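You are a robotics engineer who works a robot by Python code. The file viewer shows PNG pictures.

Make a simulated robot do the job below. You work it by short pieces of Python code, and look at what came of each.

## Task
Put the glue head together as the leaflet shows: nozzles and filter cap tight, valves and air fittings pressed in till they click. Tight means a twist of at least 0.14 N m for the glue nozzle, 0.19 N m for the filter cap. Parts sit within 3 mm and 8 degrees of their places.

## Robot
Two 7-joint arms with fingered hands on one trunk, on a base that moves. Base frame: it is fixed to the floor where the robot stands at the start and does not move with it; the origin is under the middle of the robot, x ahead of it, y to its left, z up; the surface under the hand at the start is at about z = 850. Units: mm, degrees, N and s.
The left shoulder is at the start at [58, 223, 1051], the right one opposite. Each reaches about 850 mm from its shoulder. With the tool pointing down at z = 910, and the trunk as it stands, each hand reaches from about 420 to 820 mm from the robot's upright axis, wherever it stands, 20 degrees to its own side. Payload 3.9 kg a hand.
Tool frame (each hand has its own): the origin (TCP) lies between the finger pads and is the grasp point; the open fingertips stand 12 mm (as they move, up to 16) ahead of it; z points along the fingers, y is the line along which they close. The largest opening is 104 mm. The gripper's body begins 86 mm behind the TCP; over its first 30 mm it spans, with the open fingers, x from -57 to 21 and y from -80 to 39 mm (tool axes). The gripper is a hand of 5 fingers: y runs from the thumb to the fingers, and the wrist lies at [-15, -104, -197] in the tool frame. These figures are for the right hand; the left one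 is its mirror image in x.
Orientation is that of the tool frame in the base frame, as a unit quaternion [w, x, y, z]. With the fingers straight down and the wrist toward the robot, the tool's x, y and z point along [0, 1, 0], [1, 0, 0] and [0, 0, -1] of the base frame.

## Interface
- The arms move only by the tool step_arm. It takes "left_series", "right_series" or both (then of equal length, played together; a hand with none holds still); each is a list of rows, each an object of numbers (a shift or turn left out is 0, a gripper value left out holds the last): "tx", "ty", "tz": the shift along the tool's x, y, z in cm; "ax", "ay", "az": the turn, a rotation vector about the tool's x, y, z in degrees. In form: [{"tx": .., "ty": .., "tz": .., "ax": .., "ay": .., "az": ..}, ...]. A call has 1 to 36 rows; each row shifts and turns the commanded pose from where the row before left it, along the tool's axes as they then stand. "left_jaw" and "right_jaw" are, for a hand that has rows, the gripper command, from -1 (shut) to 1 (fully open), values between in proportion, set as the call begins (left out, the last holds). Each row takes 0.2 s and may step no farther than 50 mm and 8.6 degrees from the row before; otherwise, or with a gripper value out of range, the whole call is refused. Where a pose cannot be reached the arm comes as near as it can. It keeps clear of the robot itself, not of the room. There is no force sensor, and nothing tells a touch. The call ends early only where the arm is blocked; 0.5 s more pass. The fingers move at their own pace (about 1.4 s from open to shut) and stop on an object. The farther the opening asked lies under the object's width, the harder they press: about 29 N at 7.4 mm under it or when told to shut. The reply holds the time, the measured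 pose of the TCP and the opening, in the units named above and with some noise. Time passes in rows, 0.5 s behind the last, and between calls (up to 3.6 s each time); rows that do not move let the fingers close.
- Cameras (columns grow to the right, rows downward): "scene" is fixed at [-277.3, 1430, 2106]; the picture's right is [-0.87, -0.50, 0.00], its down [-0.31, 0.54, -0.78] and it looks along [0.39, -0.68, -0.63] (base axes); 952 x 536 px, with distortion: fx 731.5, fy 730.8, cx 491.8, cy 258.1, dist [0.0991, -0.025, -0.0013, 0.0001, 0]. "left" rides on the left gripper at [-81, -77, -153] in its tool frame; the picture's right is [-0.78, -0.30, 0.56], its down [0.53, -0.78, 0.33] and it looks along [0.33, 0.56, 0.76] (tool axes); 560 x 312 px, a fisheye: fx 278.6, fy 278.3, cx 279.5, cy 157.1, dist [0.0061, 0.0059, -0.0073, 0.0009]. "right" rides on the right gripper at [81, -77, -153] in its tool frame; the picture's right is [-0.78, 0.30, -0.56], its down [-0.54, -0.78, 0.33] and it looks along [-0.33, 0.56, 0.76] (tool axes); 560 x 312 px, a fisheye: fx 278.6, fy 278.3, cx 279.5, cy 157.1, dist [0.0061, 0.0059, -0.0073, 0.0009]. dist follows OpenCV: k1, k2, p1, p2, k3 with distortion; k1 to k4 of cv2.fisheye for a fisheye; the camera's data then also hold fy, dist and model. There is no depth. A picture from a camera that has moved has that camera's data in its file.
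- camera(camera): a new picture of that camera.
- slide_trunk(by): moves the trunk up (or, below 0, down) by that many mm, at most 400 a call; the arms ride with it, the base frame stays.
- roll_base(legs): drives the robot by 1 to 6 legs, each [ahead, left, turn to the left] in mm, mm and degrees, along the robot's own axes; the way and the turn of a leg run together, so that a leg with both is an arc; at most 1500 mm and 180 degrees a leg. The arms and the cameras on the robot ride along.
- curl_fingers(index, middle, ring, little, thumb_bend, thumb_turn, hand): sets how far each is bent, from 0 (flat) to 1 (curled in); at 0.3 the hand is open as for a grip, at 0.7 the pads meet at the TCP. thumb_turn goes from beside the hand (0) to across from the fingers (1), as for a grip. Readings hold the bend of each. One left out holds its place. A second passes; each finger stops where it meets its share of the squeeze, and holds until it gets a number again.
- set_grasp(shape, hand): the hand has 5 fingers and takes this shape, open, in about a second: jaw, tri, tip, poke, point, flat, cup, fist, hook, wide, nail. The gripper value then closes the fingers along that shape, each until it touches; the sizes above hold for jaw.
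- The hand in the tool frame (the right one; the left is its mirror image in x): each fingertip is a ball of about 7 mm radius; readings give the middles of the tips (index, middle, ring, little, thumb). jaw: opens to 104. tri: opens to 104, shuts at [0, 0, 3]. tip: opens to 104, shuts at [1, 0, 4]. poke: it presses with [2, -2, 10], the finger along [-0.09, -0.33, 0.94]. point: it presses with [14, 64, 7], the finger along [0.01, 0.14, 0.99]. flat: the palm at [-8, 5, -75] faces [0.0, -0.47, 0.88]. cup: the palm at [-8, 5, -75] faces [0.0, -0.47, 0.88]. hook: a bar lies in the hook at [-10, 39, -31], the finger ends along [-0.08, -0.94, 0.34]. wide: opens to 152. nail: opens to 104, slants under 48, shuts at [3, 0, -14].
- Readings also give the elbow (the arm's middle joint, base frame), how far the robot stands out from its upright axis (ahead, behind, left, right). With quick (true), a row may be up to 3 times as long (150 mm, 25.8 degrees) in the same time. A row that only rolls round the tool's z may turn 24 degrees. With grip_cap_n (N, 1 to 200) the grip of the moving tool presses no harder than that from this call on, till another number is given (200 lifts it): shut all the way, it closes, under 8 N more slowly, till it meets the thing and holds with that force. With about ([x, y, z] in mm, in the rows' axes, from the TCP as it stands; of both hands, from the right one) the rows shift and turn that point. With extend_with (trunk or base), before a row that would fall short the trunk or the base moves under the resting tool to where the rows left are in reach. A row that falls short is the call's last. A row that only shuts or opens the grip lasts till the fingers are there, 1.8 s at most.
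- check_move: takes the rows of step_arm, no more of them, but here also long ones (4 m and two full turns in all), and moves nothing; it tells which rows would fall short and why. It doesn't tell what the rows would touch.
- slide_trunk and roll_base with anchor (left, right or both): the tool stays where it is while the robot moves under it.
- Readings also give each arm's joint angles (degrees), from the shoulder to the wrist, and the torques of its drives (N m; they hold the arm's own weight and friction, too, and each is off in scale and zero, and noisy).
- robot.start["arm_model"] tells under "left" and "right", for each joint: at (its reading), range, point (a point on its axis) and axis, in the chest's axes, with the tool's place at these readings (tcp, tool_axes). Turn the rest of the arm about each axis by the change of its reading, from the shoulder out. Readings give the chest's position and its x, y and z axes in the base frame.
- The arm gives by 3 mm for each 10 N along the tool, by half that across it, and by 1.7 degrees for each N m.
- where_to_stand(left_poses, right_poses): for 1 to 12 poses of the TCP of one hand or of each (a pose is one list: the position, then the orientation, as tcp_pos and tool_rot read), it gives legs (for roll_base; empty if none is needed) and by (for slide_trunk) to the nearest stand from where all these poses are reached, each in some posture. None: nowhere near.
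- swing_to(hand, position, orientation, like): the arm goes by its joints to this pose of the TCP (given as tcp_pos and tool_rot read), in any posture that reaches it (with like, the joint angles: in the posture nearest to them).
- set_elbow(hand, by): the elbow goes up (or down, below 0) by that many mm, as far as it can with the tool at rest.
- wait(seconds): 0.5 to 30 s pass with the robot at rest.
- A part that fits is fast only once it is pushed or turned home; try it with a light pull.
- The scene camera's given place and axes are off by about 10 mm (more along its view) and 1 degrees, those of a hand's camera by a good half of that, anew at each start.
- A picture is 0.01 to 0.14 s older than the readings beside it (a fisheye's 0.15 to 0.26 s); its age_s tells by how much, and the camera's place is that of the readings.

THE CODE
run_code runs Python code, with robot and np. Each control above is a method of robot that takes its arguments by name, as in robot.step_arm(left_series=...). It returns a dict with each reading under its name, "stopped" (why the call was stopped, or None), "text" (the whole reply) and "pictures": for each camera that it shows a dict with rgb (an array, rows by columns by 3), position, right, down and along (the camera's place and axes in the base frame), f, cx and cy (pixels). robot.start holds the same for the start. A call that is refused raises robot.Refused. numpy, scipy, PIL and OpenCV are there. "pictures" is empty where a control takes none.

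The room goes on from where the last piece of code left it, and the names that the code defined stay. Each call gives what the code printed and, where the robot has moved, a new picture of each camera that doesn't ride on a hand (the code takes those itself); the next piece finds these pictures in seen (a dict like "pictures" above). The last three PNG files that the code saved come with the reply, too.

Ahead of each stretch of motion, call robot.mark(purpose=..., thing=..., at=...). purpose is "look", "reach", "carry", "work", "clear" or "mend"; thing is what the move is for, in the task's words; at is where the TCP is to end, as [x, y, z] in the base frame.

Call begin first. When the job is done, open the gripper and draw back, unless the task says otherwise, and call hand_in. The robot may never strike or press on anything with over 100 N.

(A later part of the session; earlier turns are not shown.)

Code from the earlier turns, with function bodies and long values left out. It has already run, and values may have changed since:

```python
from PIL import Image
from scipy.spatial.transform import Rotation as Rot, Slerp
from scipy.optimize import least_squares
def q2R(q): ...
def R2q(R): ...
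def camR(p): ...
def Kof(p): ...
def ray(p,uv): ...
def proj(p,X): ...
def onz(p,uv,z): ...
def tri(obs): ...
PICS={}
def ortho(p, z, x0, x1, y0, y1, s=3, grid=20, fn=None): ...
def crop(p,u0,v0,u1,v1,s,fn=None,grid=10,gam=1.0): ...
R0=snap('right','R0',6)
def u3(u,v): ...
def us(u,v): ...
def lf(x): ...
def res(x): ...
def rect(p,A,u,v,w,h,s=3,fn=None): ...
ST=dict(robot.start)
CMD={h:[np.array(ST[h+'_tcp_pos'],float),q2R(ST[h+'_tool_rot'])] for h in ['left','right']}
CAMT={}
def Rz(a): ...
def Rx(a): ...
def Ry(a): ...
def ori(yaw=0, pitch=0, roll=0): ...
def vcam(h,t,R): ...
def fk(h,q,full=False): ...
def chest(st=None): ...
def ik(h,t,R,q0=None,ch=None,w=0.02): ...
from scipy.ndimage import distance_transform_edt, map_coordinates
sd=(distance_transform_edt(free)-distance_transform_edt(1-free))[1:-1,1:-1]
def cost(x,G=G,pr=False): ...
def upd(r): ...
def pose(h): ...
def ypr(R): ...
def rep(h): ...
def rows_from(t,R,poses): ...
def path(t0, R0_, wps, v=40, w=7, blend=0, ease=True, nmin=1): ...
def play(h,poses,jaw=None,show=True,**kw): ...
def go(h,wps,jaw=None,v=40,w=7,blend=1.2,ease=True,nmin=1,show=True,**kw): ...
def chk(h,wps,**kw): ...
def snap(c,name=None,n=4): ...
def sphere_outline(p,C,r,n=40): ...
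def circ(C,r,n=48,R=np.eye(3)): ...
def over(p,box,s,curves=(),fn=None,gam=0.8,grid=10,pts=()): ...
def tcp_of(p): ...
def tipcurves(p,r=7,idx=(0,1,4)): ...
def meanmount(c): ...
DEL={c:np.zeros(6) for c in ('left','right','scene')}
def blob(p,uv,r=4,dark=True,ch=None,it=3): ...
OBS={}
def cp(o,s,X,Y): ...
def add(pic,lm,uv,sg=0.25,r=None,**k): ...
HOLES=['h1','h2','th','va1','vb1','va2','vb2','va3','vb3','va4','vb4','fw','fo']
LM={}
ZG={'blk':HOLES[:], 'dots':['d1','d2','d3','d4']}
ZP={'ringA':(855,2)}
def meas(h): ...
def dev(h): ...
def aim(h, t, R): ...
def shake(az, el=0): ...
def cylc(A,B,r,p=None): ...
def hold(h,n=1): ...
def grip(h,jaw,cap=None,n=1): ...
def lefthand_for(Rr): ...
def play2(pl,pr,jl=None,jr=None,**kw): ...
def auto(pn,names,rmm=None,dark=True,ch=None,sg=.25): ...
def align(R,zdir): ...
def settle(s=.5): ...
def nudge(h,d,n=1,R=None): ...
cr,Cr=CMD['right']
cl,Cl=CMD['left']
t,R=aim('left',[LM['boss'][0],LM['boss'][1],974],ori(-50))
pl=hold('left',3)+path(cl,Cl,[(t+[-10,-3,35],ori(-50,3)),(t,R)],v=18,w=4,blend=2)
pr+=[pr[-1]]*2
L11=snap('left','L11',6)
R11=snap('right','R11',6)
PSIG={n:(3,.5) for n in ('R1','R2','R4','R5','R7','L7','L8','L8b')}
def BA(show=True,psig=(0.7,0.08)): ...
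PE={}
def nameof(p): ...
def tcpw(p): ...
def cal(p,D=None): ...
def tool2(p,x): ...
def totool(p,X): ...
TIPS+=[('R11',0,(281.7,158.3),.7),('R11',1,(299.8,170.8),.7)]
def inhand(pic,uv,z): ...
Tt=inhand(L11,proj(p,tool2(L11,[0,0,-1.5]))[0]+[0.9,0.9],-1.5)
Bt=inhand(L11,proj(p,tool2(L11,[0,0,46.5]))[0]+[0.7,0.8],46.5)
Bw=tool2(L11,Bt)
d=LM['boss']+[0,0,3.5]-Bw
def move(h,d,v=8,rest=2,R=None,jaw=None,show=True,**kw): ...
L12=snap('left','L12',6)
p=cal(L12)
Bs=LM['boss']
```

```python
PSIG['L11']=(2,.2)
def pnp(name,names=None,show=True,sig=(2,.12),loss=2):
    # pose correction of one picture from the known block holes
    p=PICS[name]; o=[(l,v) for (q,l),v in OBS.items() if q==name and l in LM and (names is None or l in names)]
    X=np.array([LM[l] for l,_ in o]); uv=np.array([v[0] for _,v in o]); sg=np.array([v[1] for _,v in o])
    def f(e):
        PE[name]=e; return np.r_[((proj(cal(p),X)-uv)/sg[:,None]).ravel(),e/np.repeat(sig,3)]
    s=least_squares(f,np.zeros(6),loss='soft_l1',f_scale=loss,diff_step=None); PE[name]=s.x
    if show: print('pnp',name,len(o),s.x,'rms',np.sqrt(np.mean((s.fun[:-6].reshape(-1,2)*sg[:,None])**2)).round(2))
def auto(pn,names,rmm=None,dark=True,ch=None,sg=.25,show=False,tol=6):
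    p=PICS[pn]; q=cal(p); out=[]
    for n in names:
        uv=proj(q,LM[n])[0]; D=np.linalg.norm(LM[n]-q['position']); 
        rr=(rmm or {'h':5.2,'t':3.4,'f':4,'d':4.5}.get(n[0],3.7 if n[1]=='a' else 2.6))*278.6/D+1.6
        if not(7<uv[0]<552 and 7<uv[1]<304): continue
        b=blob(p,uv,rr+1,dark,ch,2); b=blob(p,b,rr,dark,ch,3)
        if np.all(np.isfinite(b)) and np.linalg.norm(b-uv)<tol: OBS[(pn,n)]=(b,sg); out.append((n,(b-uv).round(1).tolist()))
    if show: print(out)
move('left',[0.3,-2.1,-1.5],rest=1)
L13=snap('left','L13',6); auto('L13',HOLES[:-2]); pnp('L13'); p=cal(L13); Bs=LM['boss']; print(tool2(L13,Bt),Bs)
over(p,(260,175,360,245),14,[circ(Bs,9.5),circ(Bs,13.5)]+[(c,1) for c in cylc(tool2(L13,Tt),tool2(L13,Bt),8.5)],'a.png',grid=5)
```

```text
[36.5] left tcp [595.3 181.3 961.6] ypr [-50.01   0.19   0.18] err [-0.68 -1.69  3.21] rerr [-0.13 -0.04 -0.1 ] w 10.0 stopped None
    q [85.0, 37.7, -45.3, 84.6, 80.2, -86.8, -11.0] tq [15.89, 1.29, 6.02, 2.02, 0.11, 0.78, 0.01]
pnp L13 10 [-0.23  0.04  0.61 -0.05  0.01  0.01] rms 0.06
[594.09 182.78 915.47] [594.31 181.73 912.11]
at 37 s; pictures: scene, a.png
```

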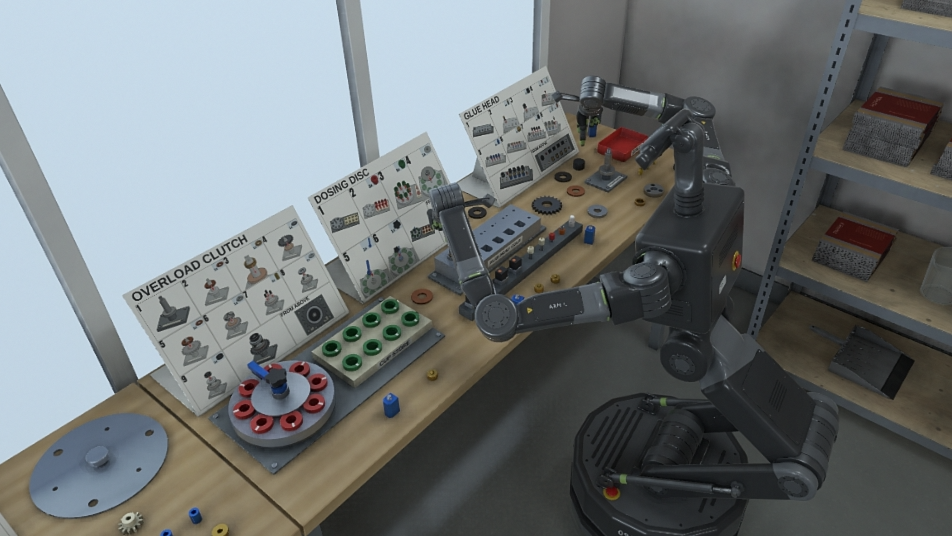

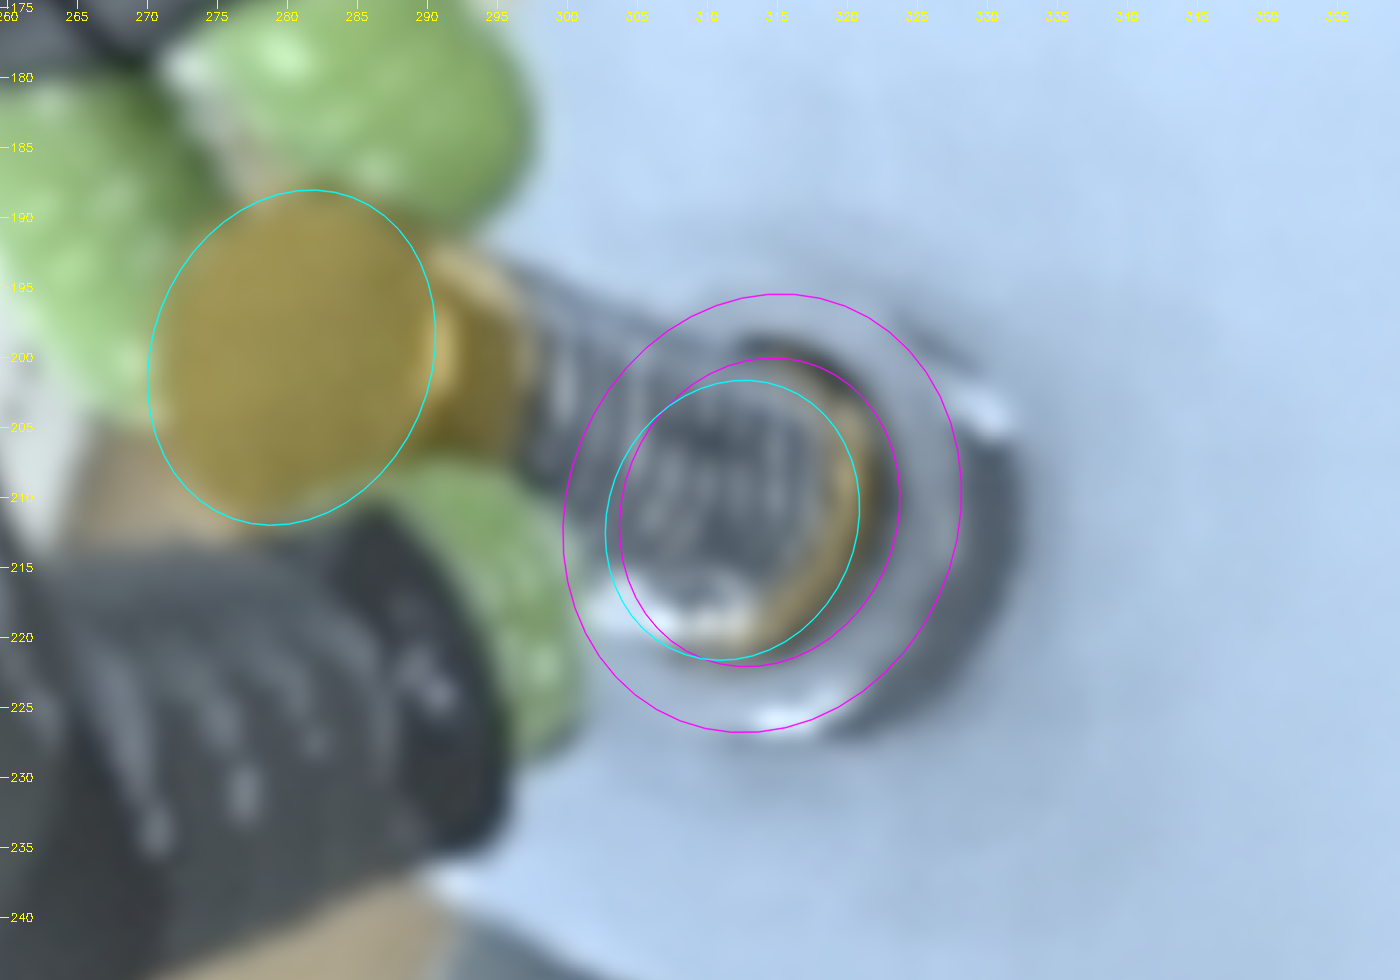

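```python
move('left',[0,-0.3,-12],v=4,rest=1); print(ST['left_fingertips'])
L14=snap('left','L14',6); auto('L14',HOLES[:-2]); pnp('L14'); p=cal(L14); Bs=LM['boss']; print(tool2(L14,Bt),Bs)
over(p,(260,175,360,245),12,[circ(Bs,9.5),circ(Bs,13.5)]+[(c,1) for c in cylc(tool2(L14,Tt),tool2(L14,Bt),8.5)],'a.png',grid=5)
```

```text
[37.9] left tcp [595.6 182.6 948.5] ypr [-50.01   0.19   0.18] err [-0.38 -0.09  2.11] rerr [-0.13 -0.04 -0.1 ] w 10.0 stopped None
    q [83.5, 37.9, -45.5, 85.1, 79.6, -85.6, -11.2] tq [16.04, 1.88, 6.23, 2.19, 0.24, 0.81, -0.04]
[[-8.9, 11.1, 4.1], [9.3, 10.9, 4.3], [24.9, -3.1, -65.9], [37.5, -6.2, -70.1], [-0.2, -13.7, 2.7]]
pnp L14 9 [ 1.03 -1.61  1.59 -0.   -0.01 -0.06] rms 0.07
[594.75 181.28 903.31] [594.31 181.73 912.11]
at 38 s; pictures: scene, a.png
```

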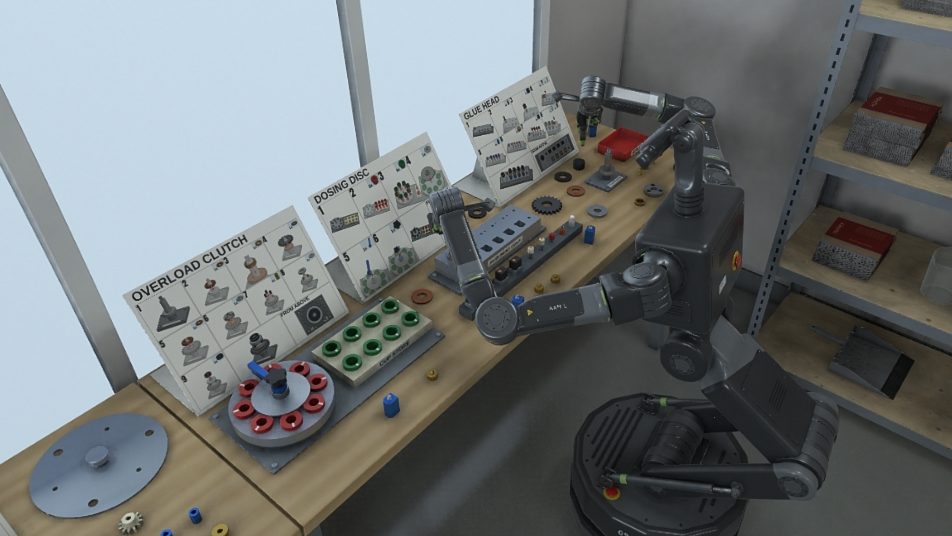

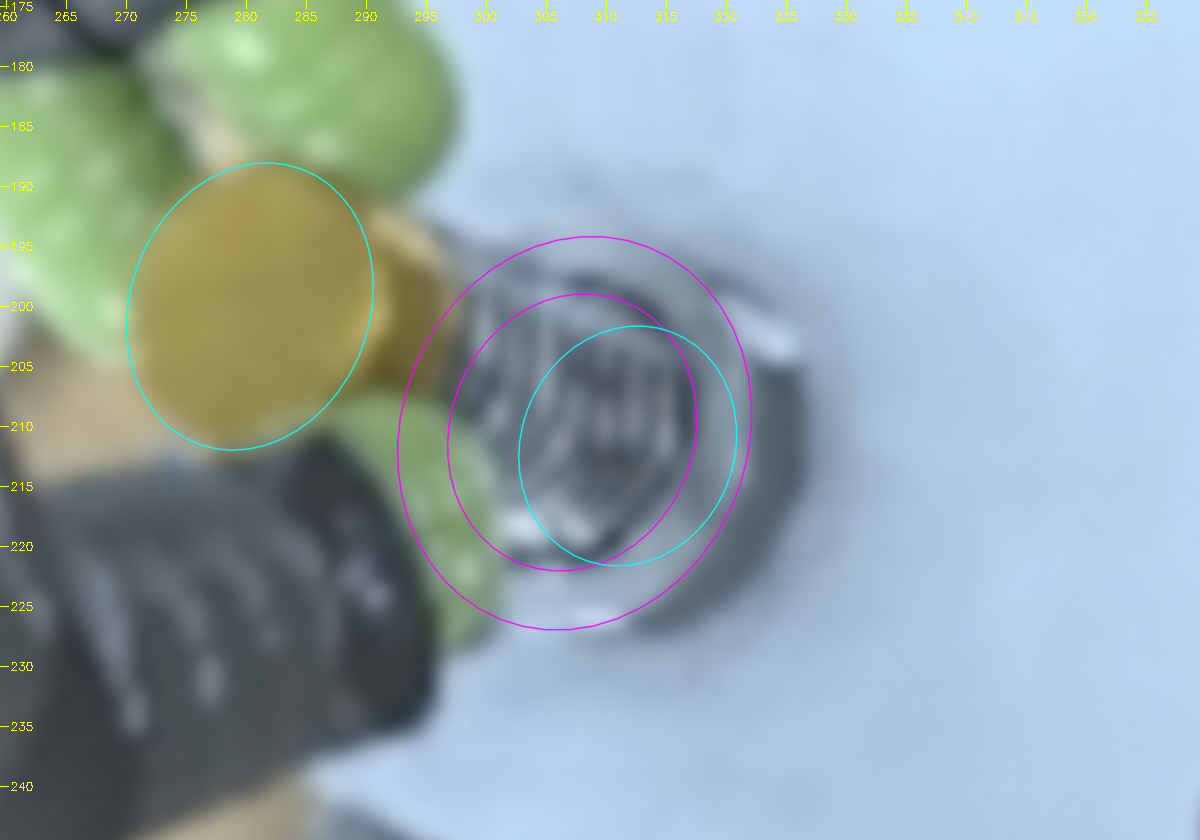

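```python
move('left',[0,0,-20],v=7,rest=0)
robot.mark(purpose='clear',thing='filter',at=CMD['left'][0].tolist())
grip('left',-0.2)
L15=snap('left','L15',6); auto('L15',HOLES[:-2]); pnp('L15'); p=cal(L15); Bs=LM['boss']
over(p,(260,175,360,245),12,[circ(Bs,9.5),circ(Bs,13.5)],'a.png',grid=5)
p=cal(R11); Cc=onz(p,OBS[('R11','cap')][0],870)[0]; print(Cc)
over(p,(185,195,250,255),14,[circ(Cc,18.5),circ(Cc-[0,0,22],18.5)],'b.png',grid=5,gam=.55)
```

```text
[39.2] left tcp [596.6 181.8 926.6] ypr [-50.12   0.29   0.14] err [ 0.62 -0.89  0.21] rerr [-0.24 -0.08 -0.21] w 10.0 stopped None
    q [80.8, 38.6, -45.7, 86.2, 78.8, -83.6, -11.7] tq [16.16, 2.08, 6.3, 1.74, 0.23, 0.74, -0.06]
[40.9] grip left 41.3 [[-10.0, 26.7, 4.0], [9.6, 28.1, 5.0], [-0.1, -29.3, 2.9]] None
pnp L15 9 [ 1.4   0.09  0.3   0.02 -0.01 -0.05] rms 0.06
[ 537.63 -478.16  870.  ]
at 41 s; pictures: scene, a.png, b.png
```

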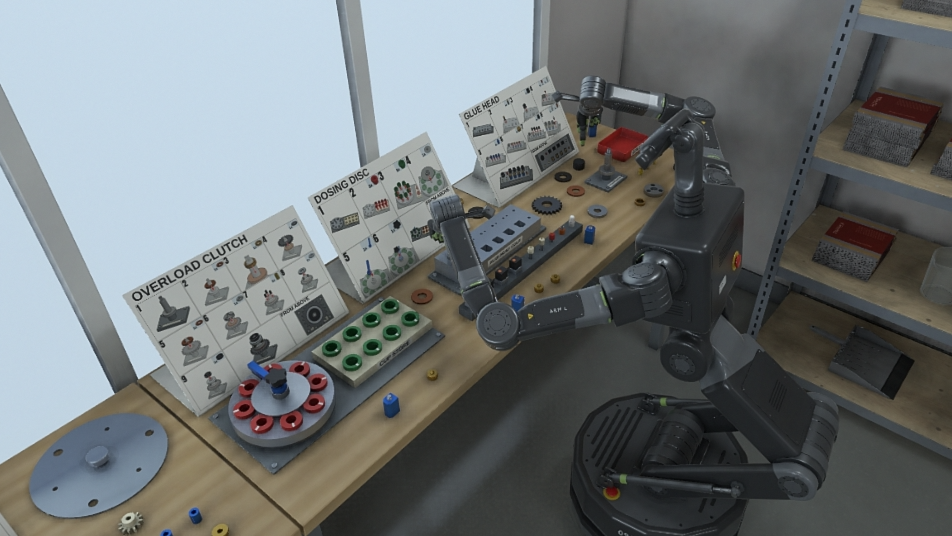

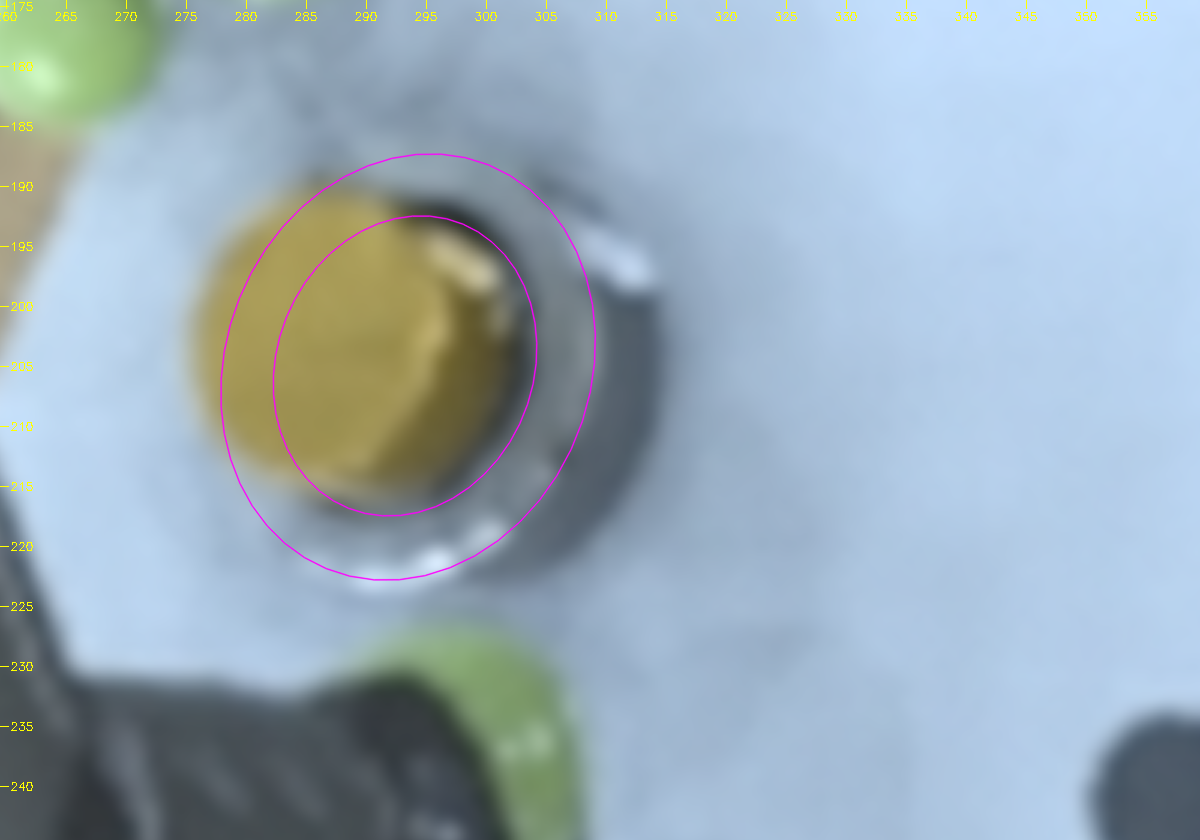

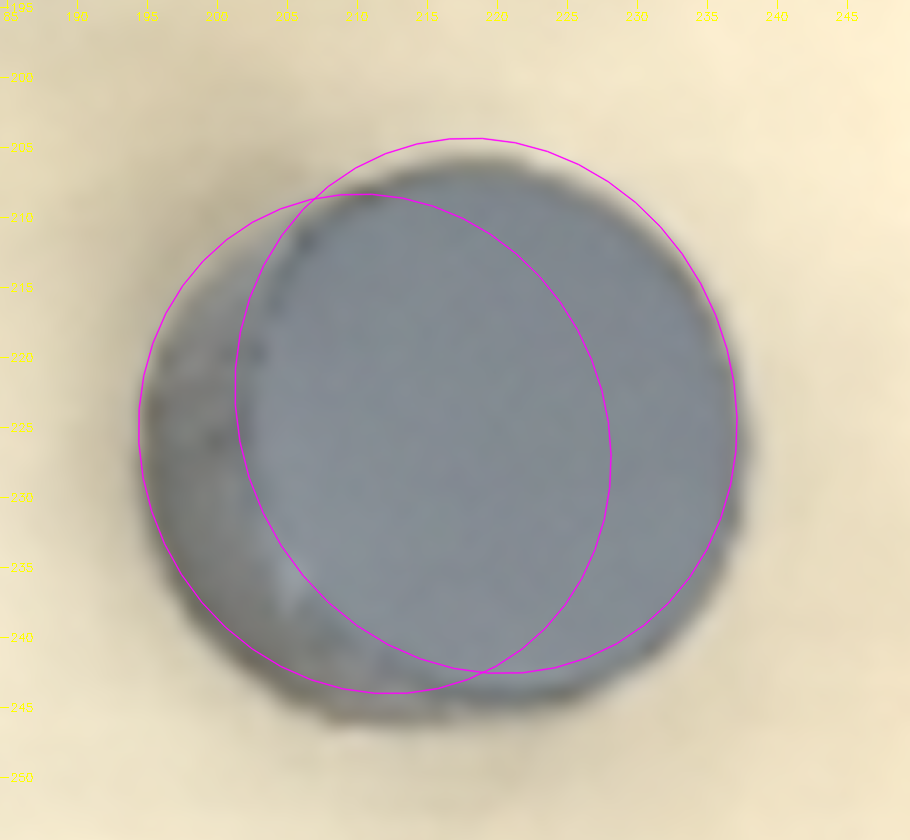

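```python
R12=snap('right','R12',6); p=cal(R12); print(tcp_of(R12)[0],pose('right')[0])
Cc=onz(p,(219.6,225.4),871)[0]; print(Cc)
over(p,(185,195,250,255),12,[circ(Cc,18.5),circ(Cc-[0,0,22],18.5)],'b.png',grid=5,gam=.55)
def visible(h,t,R,X,m=3):
    p=vcam(h,np.array(t,float),R); uv=proj(p,X); u=uv.copy()
    if h=='left': u[:,0]=559-u[:,0]
    ok=(u[:,0]>5)&(u[:,0]<554)&(u[:,1]>5)&(u[:,1]<306); cl=np.clip(u,0,[559,311])
    return ok&(map_coordinates(sd,[cl[:,1],cl[:,0]],order=1)>m)
for yw in (45,60,75,90,105):
    v=visible('right',[594,181,940],ori(yw),[LM[n] for n in HOLES]); print(yw,[n for n,a in zip(HOLES,v) if a])
def chkp(h,poses):
    r=robot.check_move(**{h+'_series':rows_from(*CMD[h],poses)}); print(r['text'][:600])
Bs=LM['boss']; P=np.array([Bs[0],Bs[1],925.])
for y0 in (90,105):
    ps=path(*CMD['right'],[(np.array([520,-150,1000.]),ori(10)),(P+[0,0,40],ori(y0)),(P,ori(y0))],v=120,w=20,ease=False); print(len(ps))
    chkp('right',ps+[(P,ori(y)) for y in range(y0-10,-51,-10)])
ps=[(P+[0,0,30],ori(y)) for y in range(-40,131,10)]; chkp('left',ps)
ps=[(P,ori(y)) for y in range(-60,-181,-10)]; chkp('left',ps)
```

```text
[ 532.76 -477.65  966.9 ] [ 531.3 -475.6  966.6]
[ 536.07 -476.81  871.  ]
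45 ['h1', 'h2']
60 ['h1', 'h2']
75 ['h1', 'h2']
90 ['h1', 'h2', 'th']
105 ['h1', 'h2', 'th', 'va1']
9
right hand would fall short: row 20, 21, 22, 23 (row 20: joint 2 at its end (1 is at the shoulder); short by 0.0 mm and 7.0 degrees; no clear posture reaches the last pose from here; it does with the base 71.0 mm ahead and 71.0 to the left; it does with the tool turned by [30.0, -2.0, 0.0] degrees about the base axes; with extend_with the robot looks for a place from which the rows are in reach)
right fingertips at the last pose, as now bent (base frame): [[625.0, 157.0, 923.0], [611.0, 145.0, 923.0], [569.0, 170.0, 982.0], [560.0, 164.0, 989.0], [566.0, 212.0, 924.0]]
9
right hand would fall short: row 9, 10, 22, 23, 24 (row 9: the arm is stretched; short by 34.0 mm and 7.0 degrees; no clear posture reaches the last pose from here; it does with the base 71.0 mm ahead and 71.0 to the left; it does with the tool turned by [30.0, 0.0, 0.0] degrees about the base axes; with extend_with the robot looks for a place from which the rows are in reach)
right fingertips at the last pose, as now bent (base frame): [[626.0, 160.0, 923.0], [614.0, 147.0, 923.0], [570.0, 168.0, 982.0], [561.0, 161.0, 989.0], [563.0, 210.0, 924.0]]
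every row is in reach
left fingertips at the last pose, as now bent (base frame): [[583.0, 207.0, 953.0], [569.0, 196.0, 953.0], [580.0, 158.0, 1013.0], [571.0, 151.0, 1020.0], [612.0, 158.0, 954.0]]
left hand would fall short: row 10, 11, 12, 13 (row 10: joint 5, 6 at its end (1 is at the shoulder); short by 2.0 mm and 7.0 degrees; no clear posture reaches the last pose from here; it does with the base 100.0 mm ahead and 0.0 to the left; it does with the tool turned by [0.0, -30.0, 0.0] degrees about the base axes; with extend_with the robot looks for a place from which the rows are in reach)
left fingertips at the last pose, as now bent (base frame): [[567.0, 189.0, 923.0], [566.0, 171.0, 923.0], [602.0, 155.0, 983.0], [602.0, 144.0, 990.0], [623.0, 180.0, 924.0]]
at 41 s; pictures: scene, b.png
```

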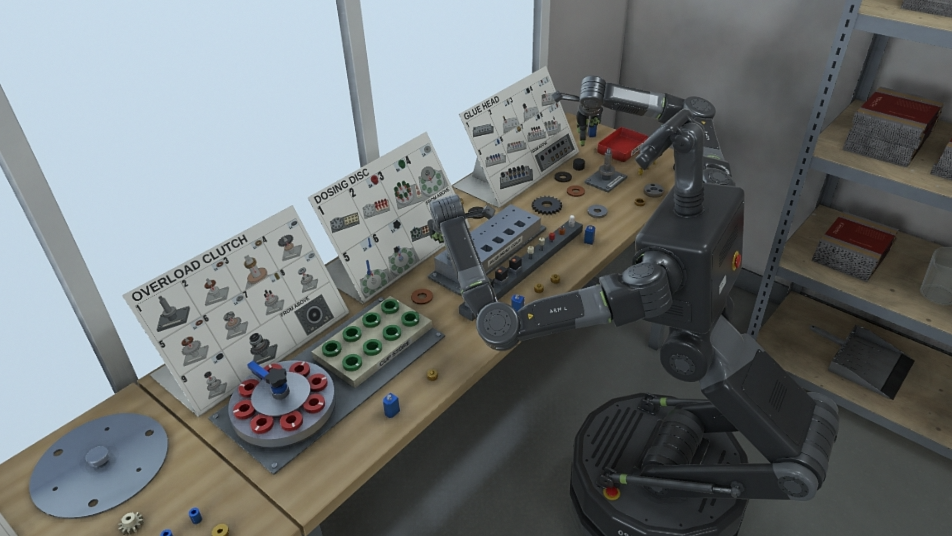

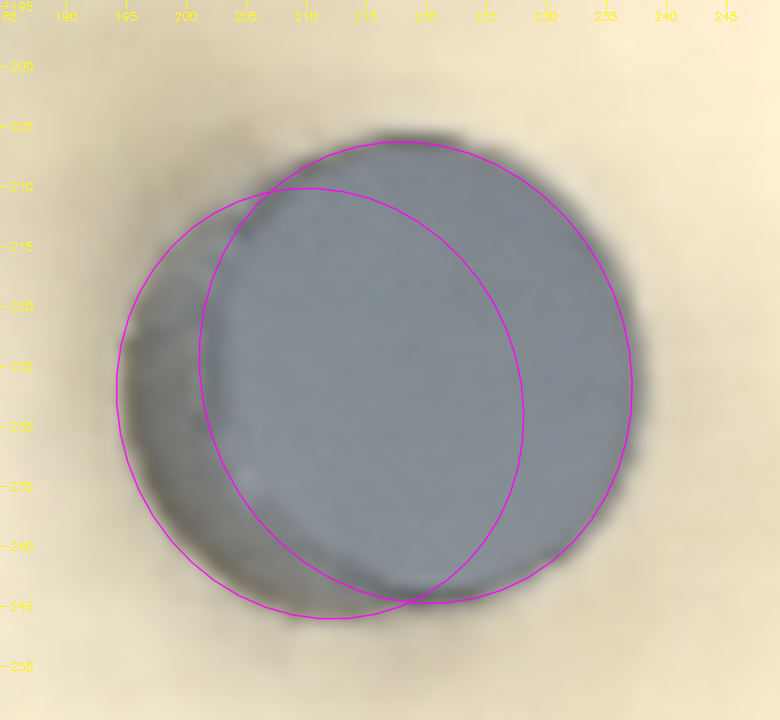

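```python
robot.mark(purpose='reach',thing='filter cap',at=[536,-477,867])
t,R=aim('right',[536.1,-476.8,866.5],ori(-65))
pr=path(*CMD['right'],[(t+[0,0,60],R),(t,R)],v=14,blend=1)
cl,Cl=CMD['left']
pl=path(cl,Cl,[(cl+[0,0,55],Cl),(np.array([530,440,1010.]),ori(0))],v=32,blend=1.5)
print(len(pl),len(pr))
play2(pl+[pl[-1]]*2,pr)
R13=snap('right','R13',6); p=cal(R13); print(tcp_of(R13)[0],totool(R13,Cc))
over(p,(230,140,340,285),7,[circ(Cc,18.5),circ(Cc-[0,0,22],18.5)],'b.png',grid=5,gam=.55)
```

```text
12 9
[44.7] left tcp [ 530.8  439.  1011.9] ypr [-0.08  0.24 -0.08] err [ 0.8 -1.   1.9] rerr [-0.08 -0.24 -0.08] w 41.4 stopped None
    q [85.0, 68.1, -38.3, 93.6, 73.0, -92.4, 16.7] tq [10.88, 3.08, 5.88, 0.77, -0.22, 0.64, 0.05]
[44.7] right tcp [ 535.2 -474.6  866.9] ypr [-64.93  -0.09   0.14] err [ 1.86 -0.45  2.3 ] rerr [ 0.27 -0.17  0.14] w 65.5 stopped None
    q [110.2, 67.5, -99.5, 97.1, 57.0, -91.9, 93.8] tq [12.85, -1.75, 6.28, -0.61, -0.68, -0.08, 0.03]
[ 536.36 -476.14  866.27] [-0.53  0.48 -4.73]
at 45 s; pictures: scene, b.png
```

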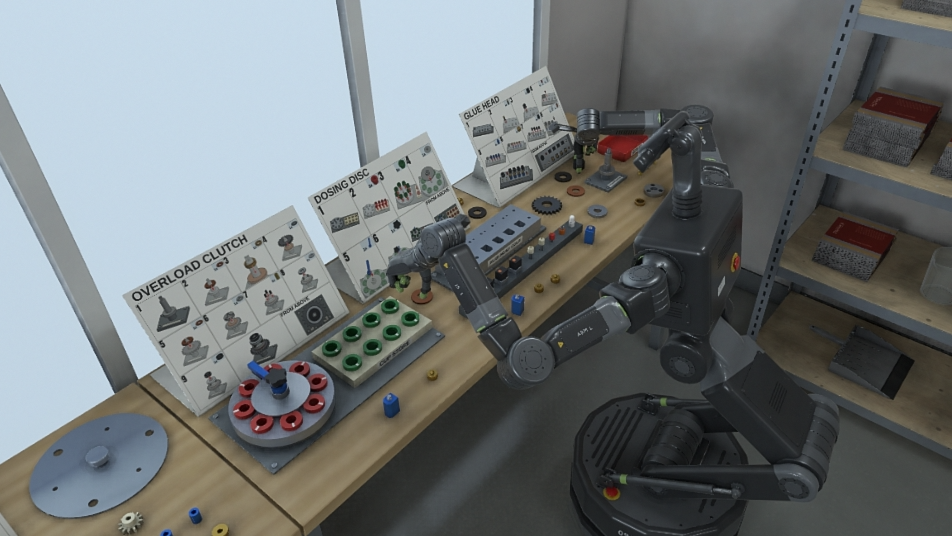

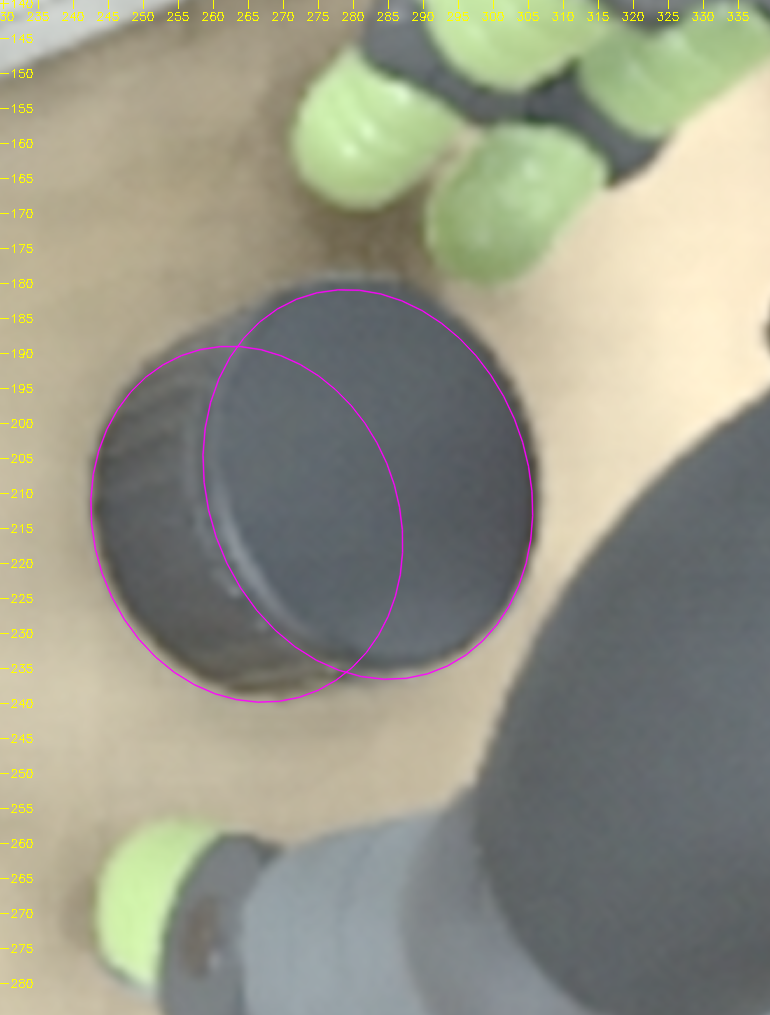

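```python
grip('right',-1,16)
R14=snap('right','R14',4)
robot.mark(purpose='carry',thing='filter cap',at=[594,182,950])
c,C=CMD['right']; P=np.array([LM['boss'][0],LM['boss'][1],949.])
ps=path(c,C,[(c+[-3,0,60],C),(np.array([530,-170,1000.]),ori(5)),(P+[-5,-25,40],ori(80)),(P,ori(85))],v=38,w=7.5,blend=2.5)
play('right',ps+[ps[-1]]*3)
R15=snap('right','R15',6); L16=snap('left','L16',6); print(ST['right_fingertips'],ST['right_elbow'])
crop(R15,0,0,560,312,3,'a.png',20); crop(L16,0,0,560,312,3,'b.png',20)
```

```text
[46.9] grip right 27.6 [[9.7, 20.5, 4.4], [-8.9, 20.3, 4.6], [-0.4, -25.2, 2.9]] None
[53.2] right tcp [592.3 180.1 951.3] ypr [85.3   0.23 -0.11] err [-2.01 -1.63  2.3 ] rerr [ 0.22 -0.12  0.3 ] w 27.2 stopped None
    q [107.6, -15.0, -79.2, 28.4, 110.8, -72.6, -43.2] tq [20.27, 2.03, 3.68, 0.09, 0.63, 0.64, 0.04]
[[8.5, 19.1, 3.8], [-9.4, 19.7, 4.2], [-25.4, -4.9, -66.2], [-37.1, -5.7, -69.8], [-1.2, -24.7, 3.1]] [366.0, -121.0, 1094.8]
at 53 s; pictures: scene, a.png, b.png
```

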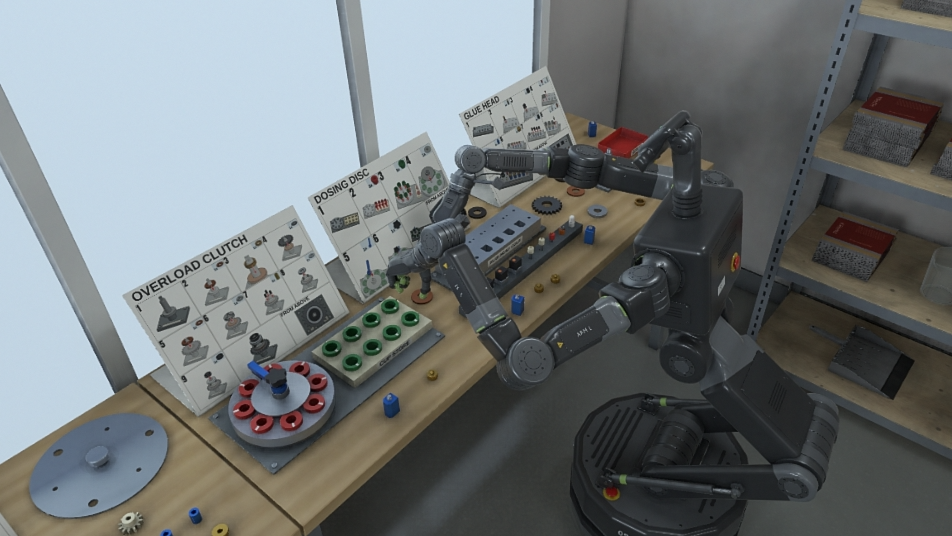

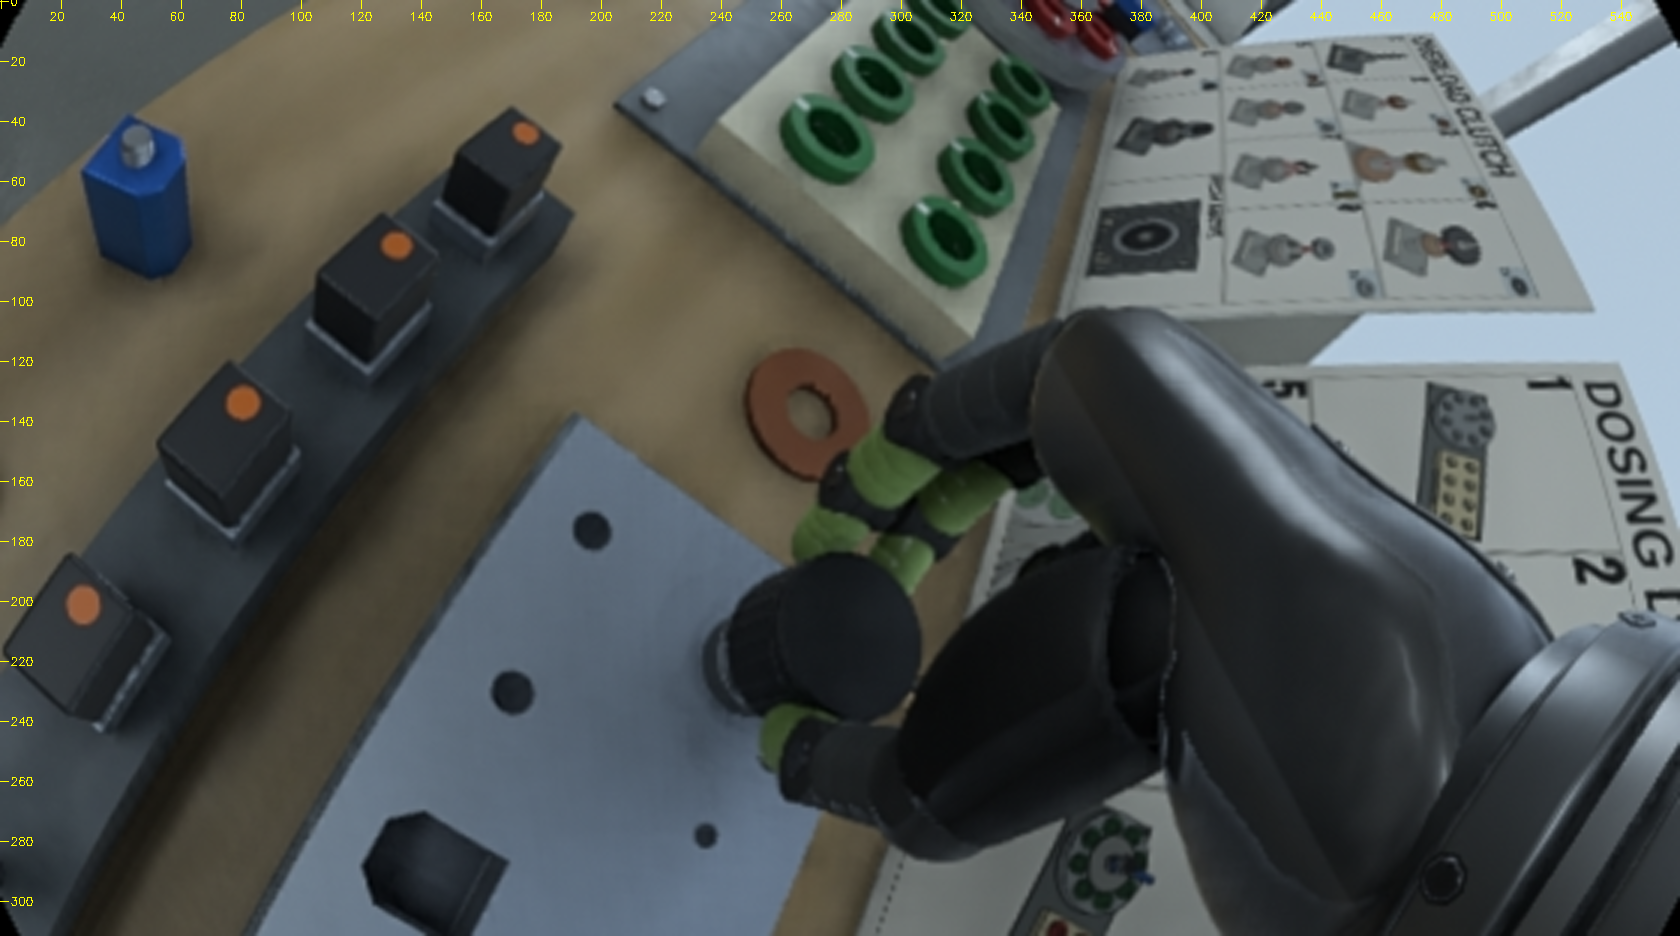

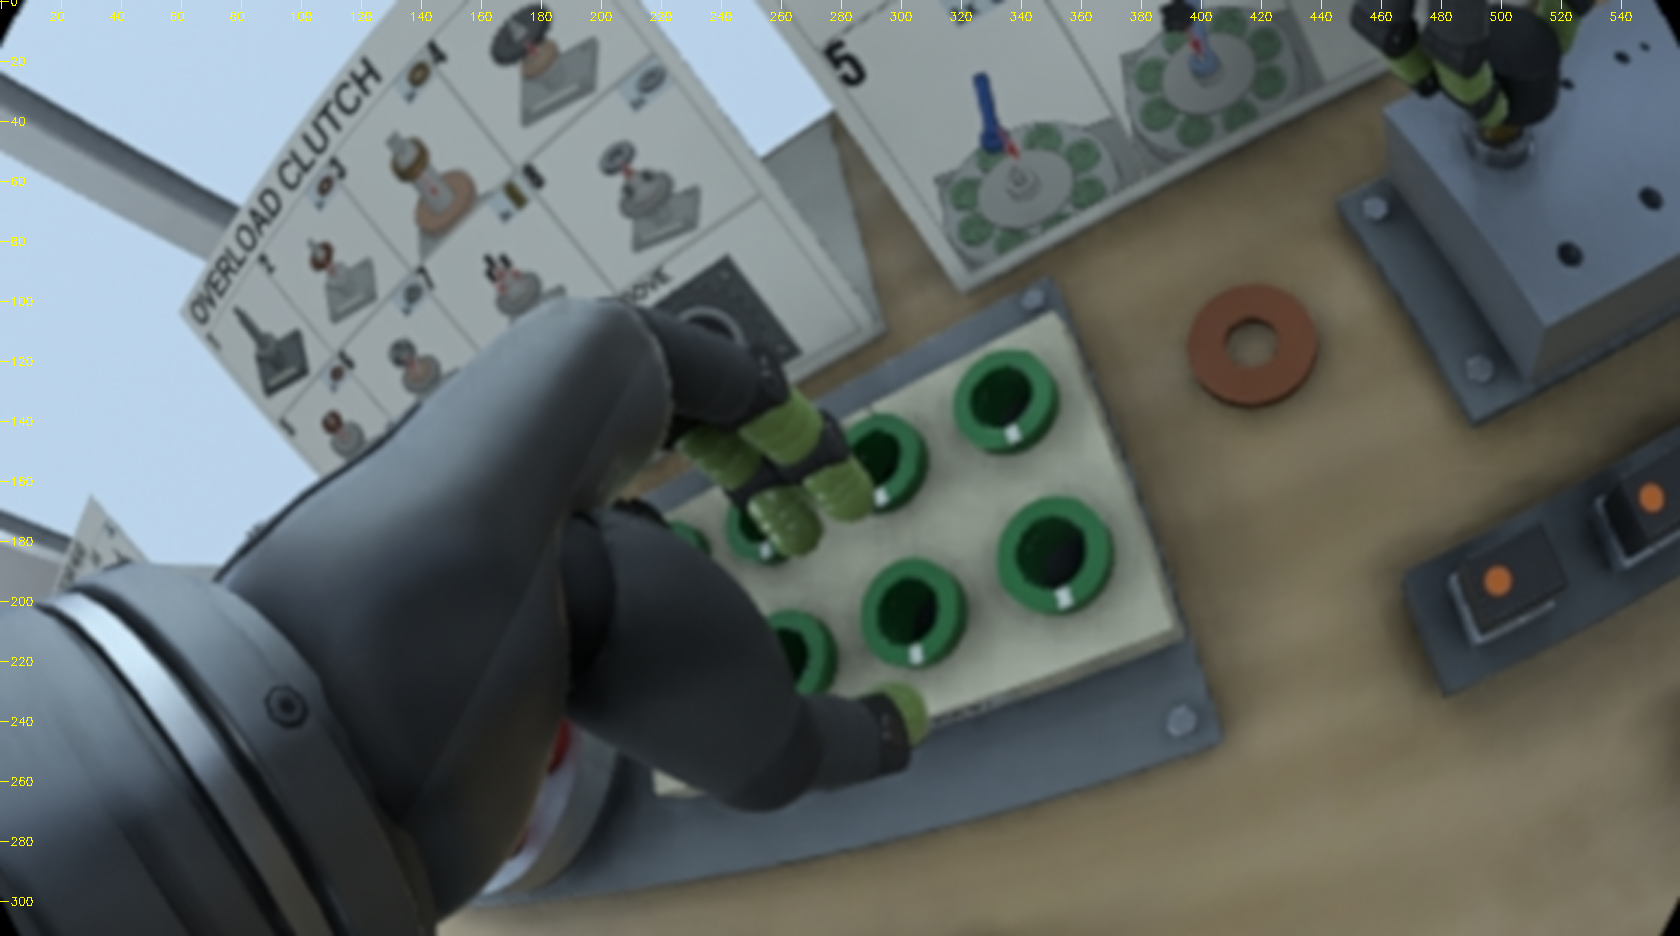

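```python
DOT=dict(dark=False,ch=[1,0,-.5])
auto('R15',['h1','h2','th'],show=True); auto('R15',['d1','d2','d3','d4'],show=True,**DOT)
add('R15','ringA',u3(812,411),.6); add('R15','bolt2',u3(654,97),.5); add('R15','m2',u3(137,137),.6)
auto('L16',['h1','h2','va1','vb1'],show=True); auto('L16',['d1','d2'],show=True,**DOT); add('L16','ringA',u3(1251,342),.5); add('L16','bolt2',u3(1182,720),.5); add('L16','bolt',u3(1034,296),.5)
for k in [k for k in OBS if k[1]=='cap']: del OBS[k]
s=BA(2)
CT=np.array([-0.5,-1.5,-5.5]); CB=CT+[0,0,23]; Bs=LM['boss']; zb=LM['h1'][2]
p=cal(R15); a=over(p,(225,170,320,255),10,[circ(Bs,13.5),circ([Bs[0],Bs[1],zb],13.5)]+[(c,1) for c in cylc(tool2(R15,CT),tool2(R15,CB),18.2)],grid=5,gam=.5)
p=cal(L16); b=over(p,(475,0,535,65),13,[circ(Bs,13.5),circ([Bs[0],Bs[1],zb],13.5)]+[(c,1) for c in cylc(tool2(R15,CT),tool2(R15,CB),18.2)],grid=5,gam=.5)
def side(*ims,fn='a.png'):
    H=max(i.shape[0] for i in ims); Image.fromarray(np.hstack([np.pad(i,((0,H-i.shape[0]),(0,4),(0,0))) for i in ims])).save(fn)
side(a,b); print(tool2(R15,CB),Bs)
```

```text
[('h1', [1.1, -0.2]), ('h2', [1.1, 0.2]), ('th', [1.7, 0.5])]
[('d1', [1.1, -0.6]), ('d2', [0.7, 0.1]), ('d3', [0.7, 0.3]), ('d4', [0.3, 0.6])]
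[('h1', [1.1, 0.6]), ('h2', [0.9, 0.4]), ('va1', [0.9, 0.3]), ('vb1', [0.9, 0.2])]
[('d1', [2.0, 0.6]), ('d2', [1.1, 0.8])]
left [-2.45  3.84 -6.42 -0.34  0.42 -0.01] [0.5  0.5  0.68 0.11 0.1  0.09]
right [ 1.01 -0.03  5.56  0.03  0.04  0.15] [0.56 0.5  0.77 0.12 0.14 0.11]
Z {'blk': 903.6, 'dots': 913.4} [0.87 0.83]
rms 0.28 big [('L0', 'bolt', [-1.1, -0.3]), ('L8c', 'boss', [-1.5, 0.2]), ('L8c', 'ringB', [-1.3, 0.3]), ('R0', 'd1', [0.7, 0.9]), ('L0', 'tip4', [1.1, -2.0])]
L0 [-1.38 -0.24 -0.02  0.01  0.04 -0.08] reading-cam [-0.92  0.59 -1.17]
L10 [-0.35 -0.22 -0.21 -0.03  0.02  0.02] reading-cam [ 0.13  0.61 -0.54]
L11 [ 0.18 -2.33  0.04 -0.02  0.13  0.12] reading-cam [ 0.26 -0.53 -0.19]
L12 [-0.11  0.33 -0.22  0.    0.    0.02] reading-cam [1.04 1.67 0.34]
L13 [-0.55  0.14  0.44 -0.05  0.01  0.03] reading-cam [ 0.32 -0.97  0.23]
L14 [ 0.65 -1.45  1.44 -0.03 -0.01 -0.02] reading-cam [1.19 0.22 0.27]
L15 [ 1.    0.25  0.27  0.01 -0.01 -0.01] reading-cam [ 2.72  0.82 -0.67]
L16 [ 0.9   0.38 -0.22 -0.    0.01 -0.02] reading-cam [ 1.13  0.29 -0.43]
L7 [ 0.96 -0.59 -0.14  0.02 -0.01  0.03] reading-cam [ 0.88 -0.07  0.07]
L8c [ 0.55  0.4  -0.03  0.03 -0.05  0.05] reading-cam [ 1.37  2.02 -0.02]
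R0 [ 0.27  0.28 -0.15  0.   -0.03  0.01] reading-cam [ 0.02  0.43 -0.42]
R1 [-0.94 -0.34 -0.41 -0.04  0.09  0.01] reading-cam [-1.07 -0.1   0.65]
R11 [-0.06 -0.01  0.01 -0.    0.    0.  ] reading-cam [-1.44  1.99 -0.34]
R15 [-1.25  0.04 -0.83 -0.03  0.01 -0.01] reading-cam [ 0.18 -0.77  0.13]
R7 [-0.29  0.19 -0.01  0.24 -0.04 -0.1 ] reading-cam [ 0.59  0.77 -0.4 ]
[591.29 179.39 932.83] [593.79 181.87 912.55]
at 53 s; pictures: a.png
```

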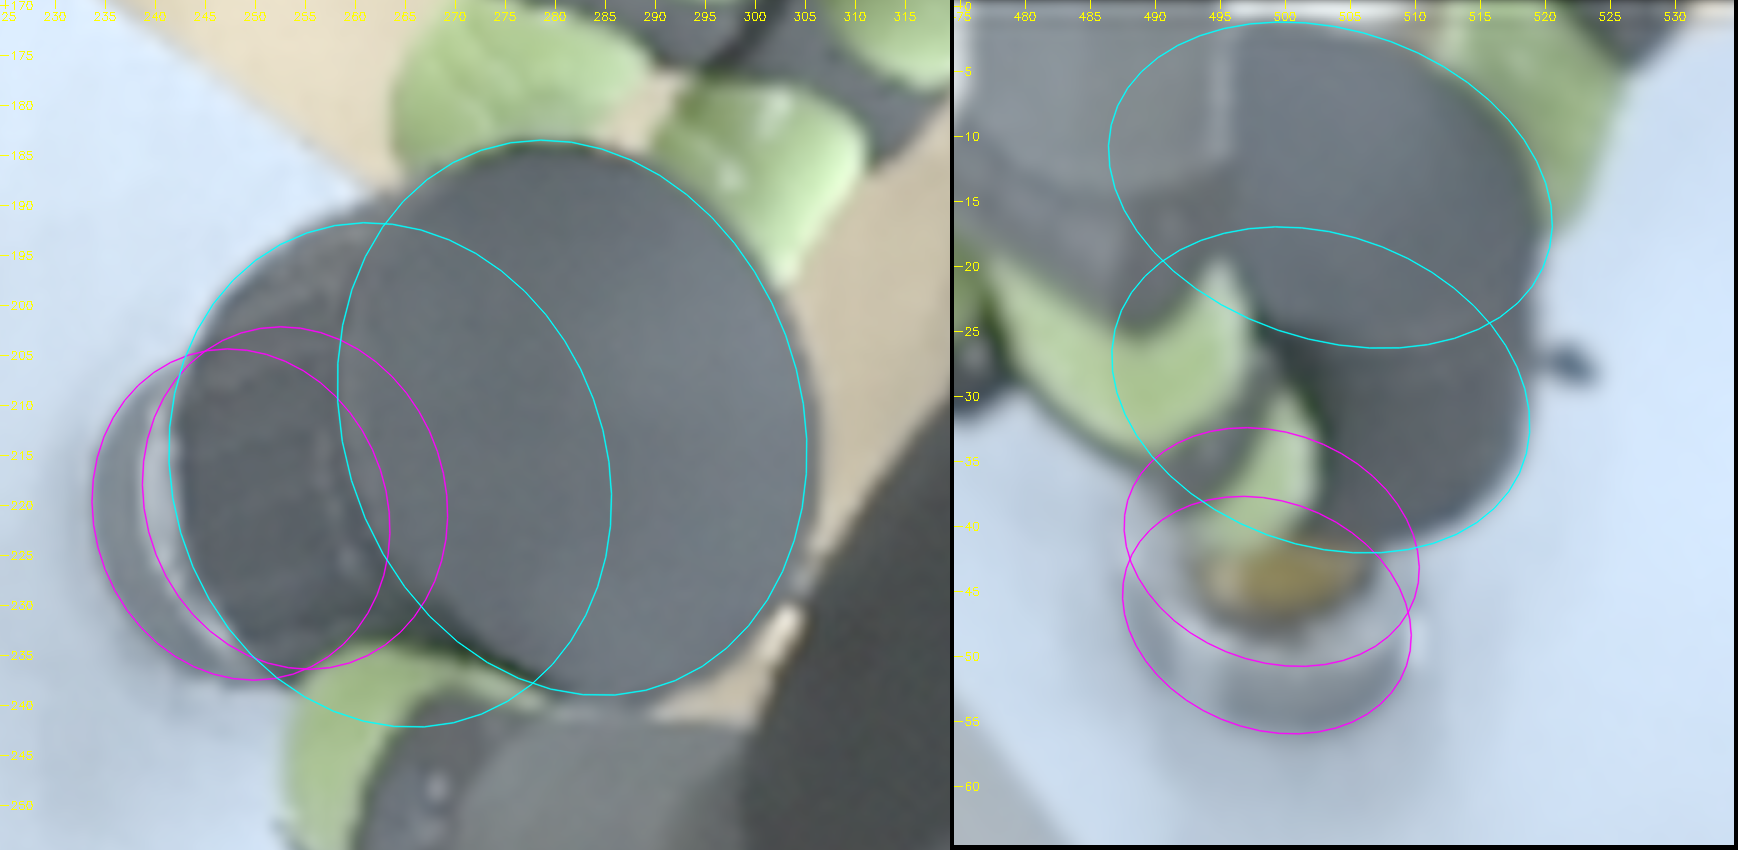

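```python
_snap2=snap
def snap(c,name=None,n=4):
    p=_snap2(c,name,n)
    if c!='scene' and name: PE[name]=np.r_[0.5*(p['tcp']-tcp_of(p)[0]),0,0,0]
    return p
CT=np.array([-0.9,-1.6,-5.3]); CB=np.array([-0.8,-1.2,16.9])
d=Bs+[0,0,2.5]-tool2(R15,CB); print(d)
c,C=CMD['right']; ps=path(c,C,[(c+[d[0],d[1],-7],C),(c+d,C)],v=6,blend=.5)
play('right',ps+[ps[-1]]*2)
R16=snap('right','R16',6); L17=snap('left','L17',4)
auto('R16',['h1','h2','th']); auto('R16',['d1','d2','d3','d4'],**DOT); pnp('R16'); auto('L17',['h1','h2','va1','vb1']); auto('L17',['d1','d2'],**DOT); pnp('L17')
def capview(Rp,Lp):
    cs=[circ(Bs,13.5),circ([Bs[0],Bs[1],zb],13.5)]+[(c,1) for c in cylc(tool2(Rp,CT),tool2(Rp,CB),18.2)]
    side(over(cal(Rp),(225,170,320,255),9,cs,grid=5,gam=.5),over(cal(Lp),(475,5,535,65),13,cs,grid=5,gam=.5)); print(tool2(Rp,CB),Bs)
capview(R16,L17)
```

```text
[  2.18   2.21 -18.38]
[54.6] right tcp [594.5 183.2 932.4] ypr [85.3   0.23 -0.11] err [-1.99 -0.74  1.78] rerr [ 0.22 -0.12  0.3 ] w 27.2 stopped None
    q [105.7, -15.3, -79.3, 28.0, 109.8, -71.4, -44.0] tq [19.7, 0.7, 3.84, -0.18, 0.79, 0.38, -0.04]
pnp R16 7 [-2.48  1.21  0.28 -0.13  0.01 -0.03] rms 0.19
pnp L17 6 [ 1.24  0.45  0.14  0.03  0.04 -0.07] rms 0.14
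[593.43 181.53 915.64] [593.79 181.87 912.55]
at 55 s; pictures: scene, a.png
```

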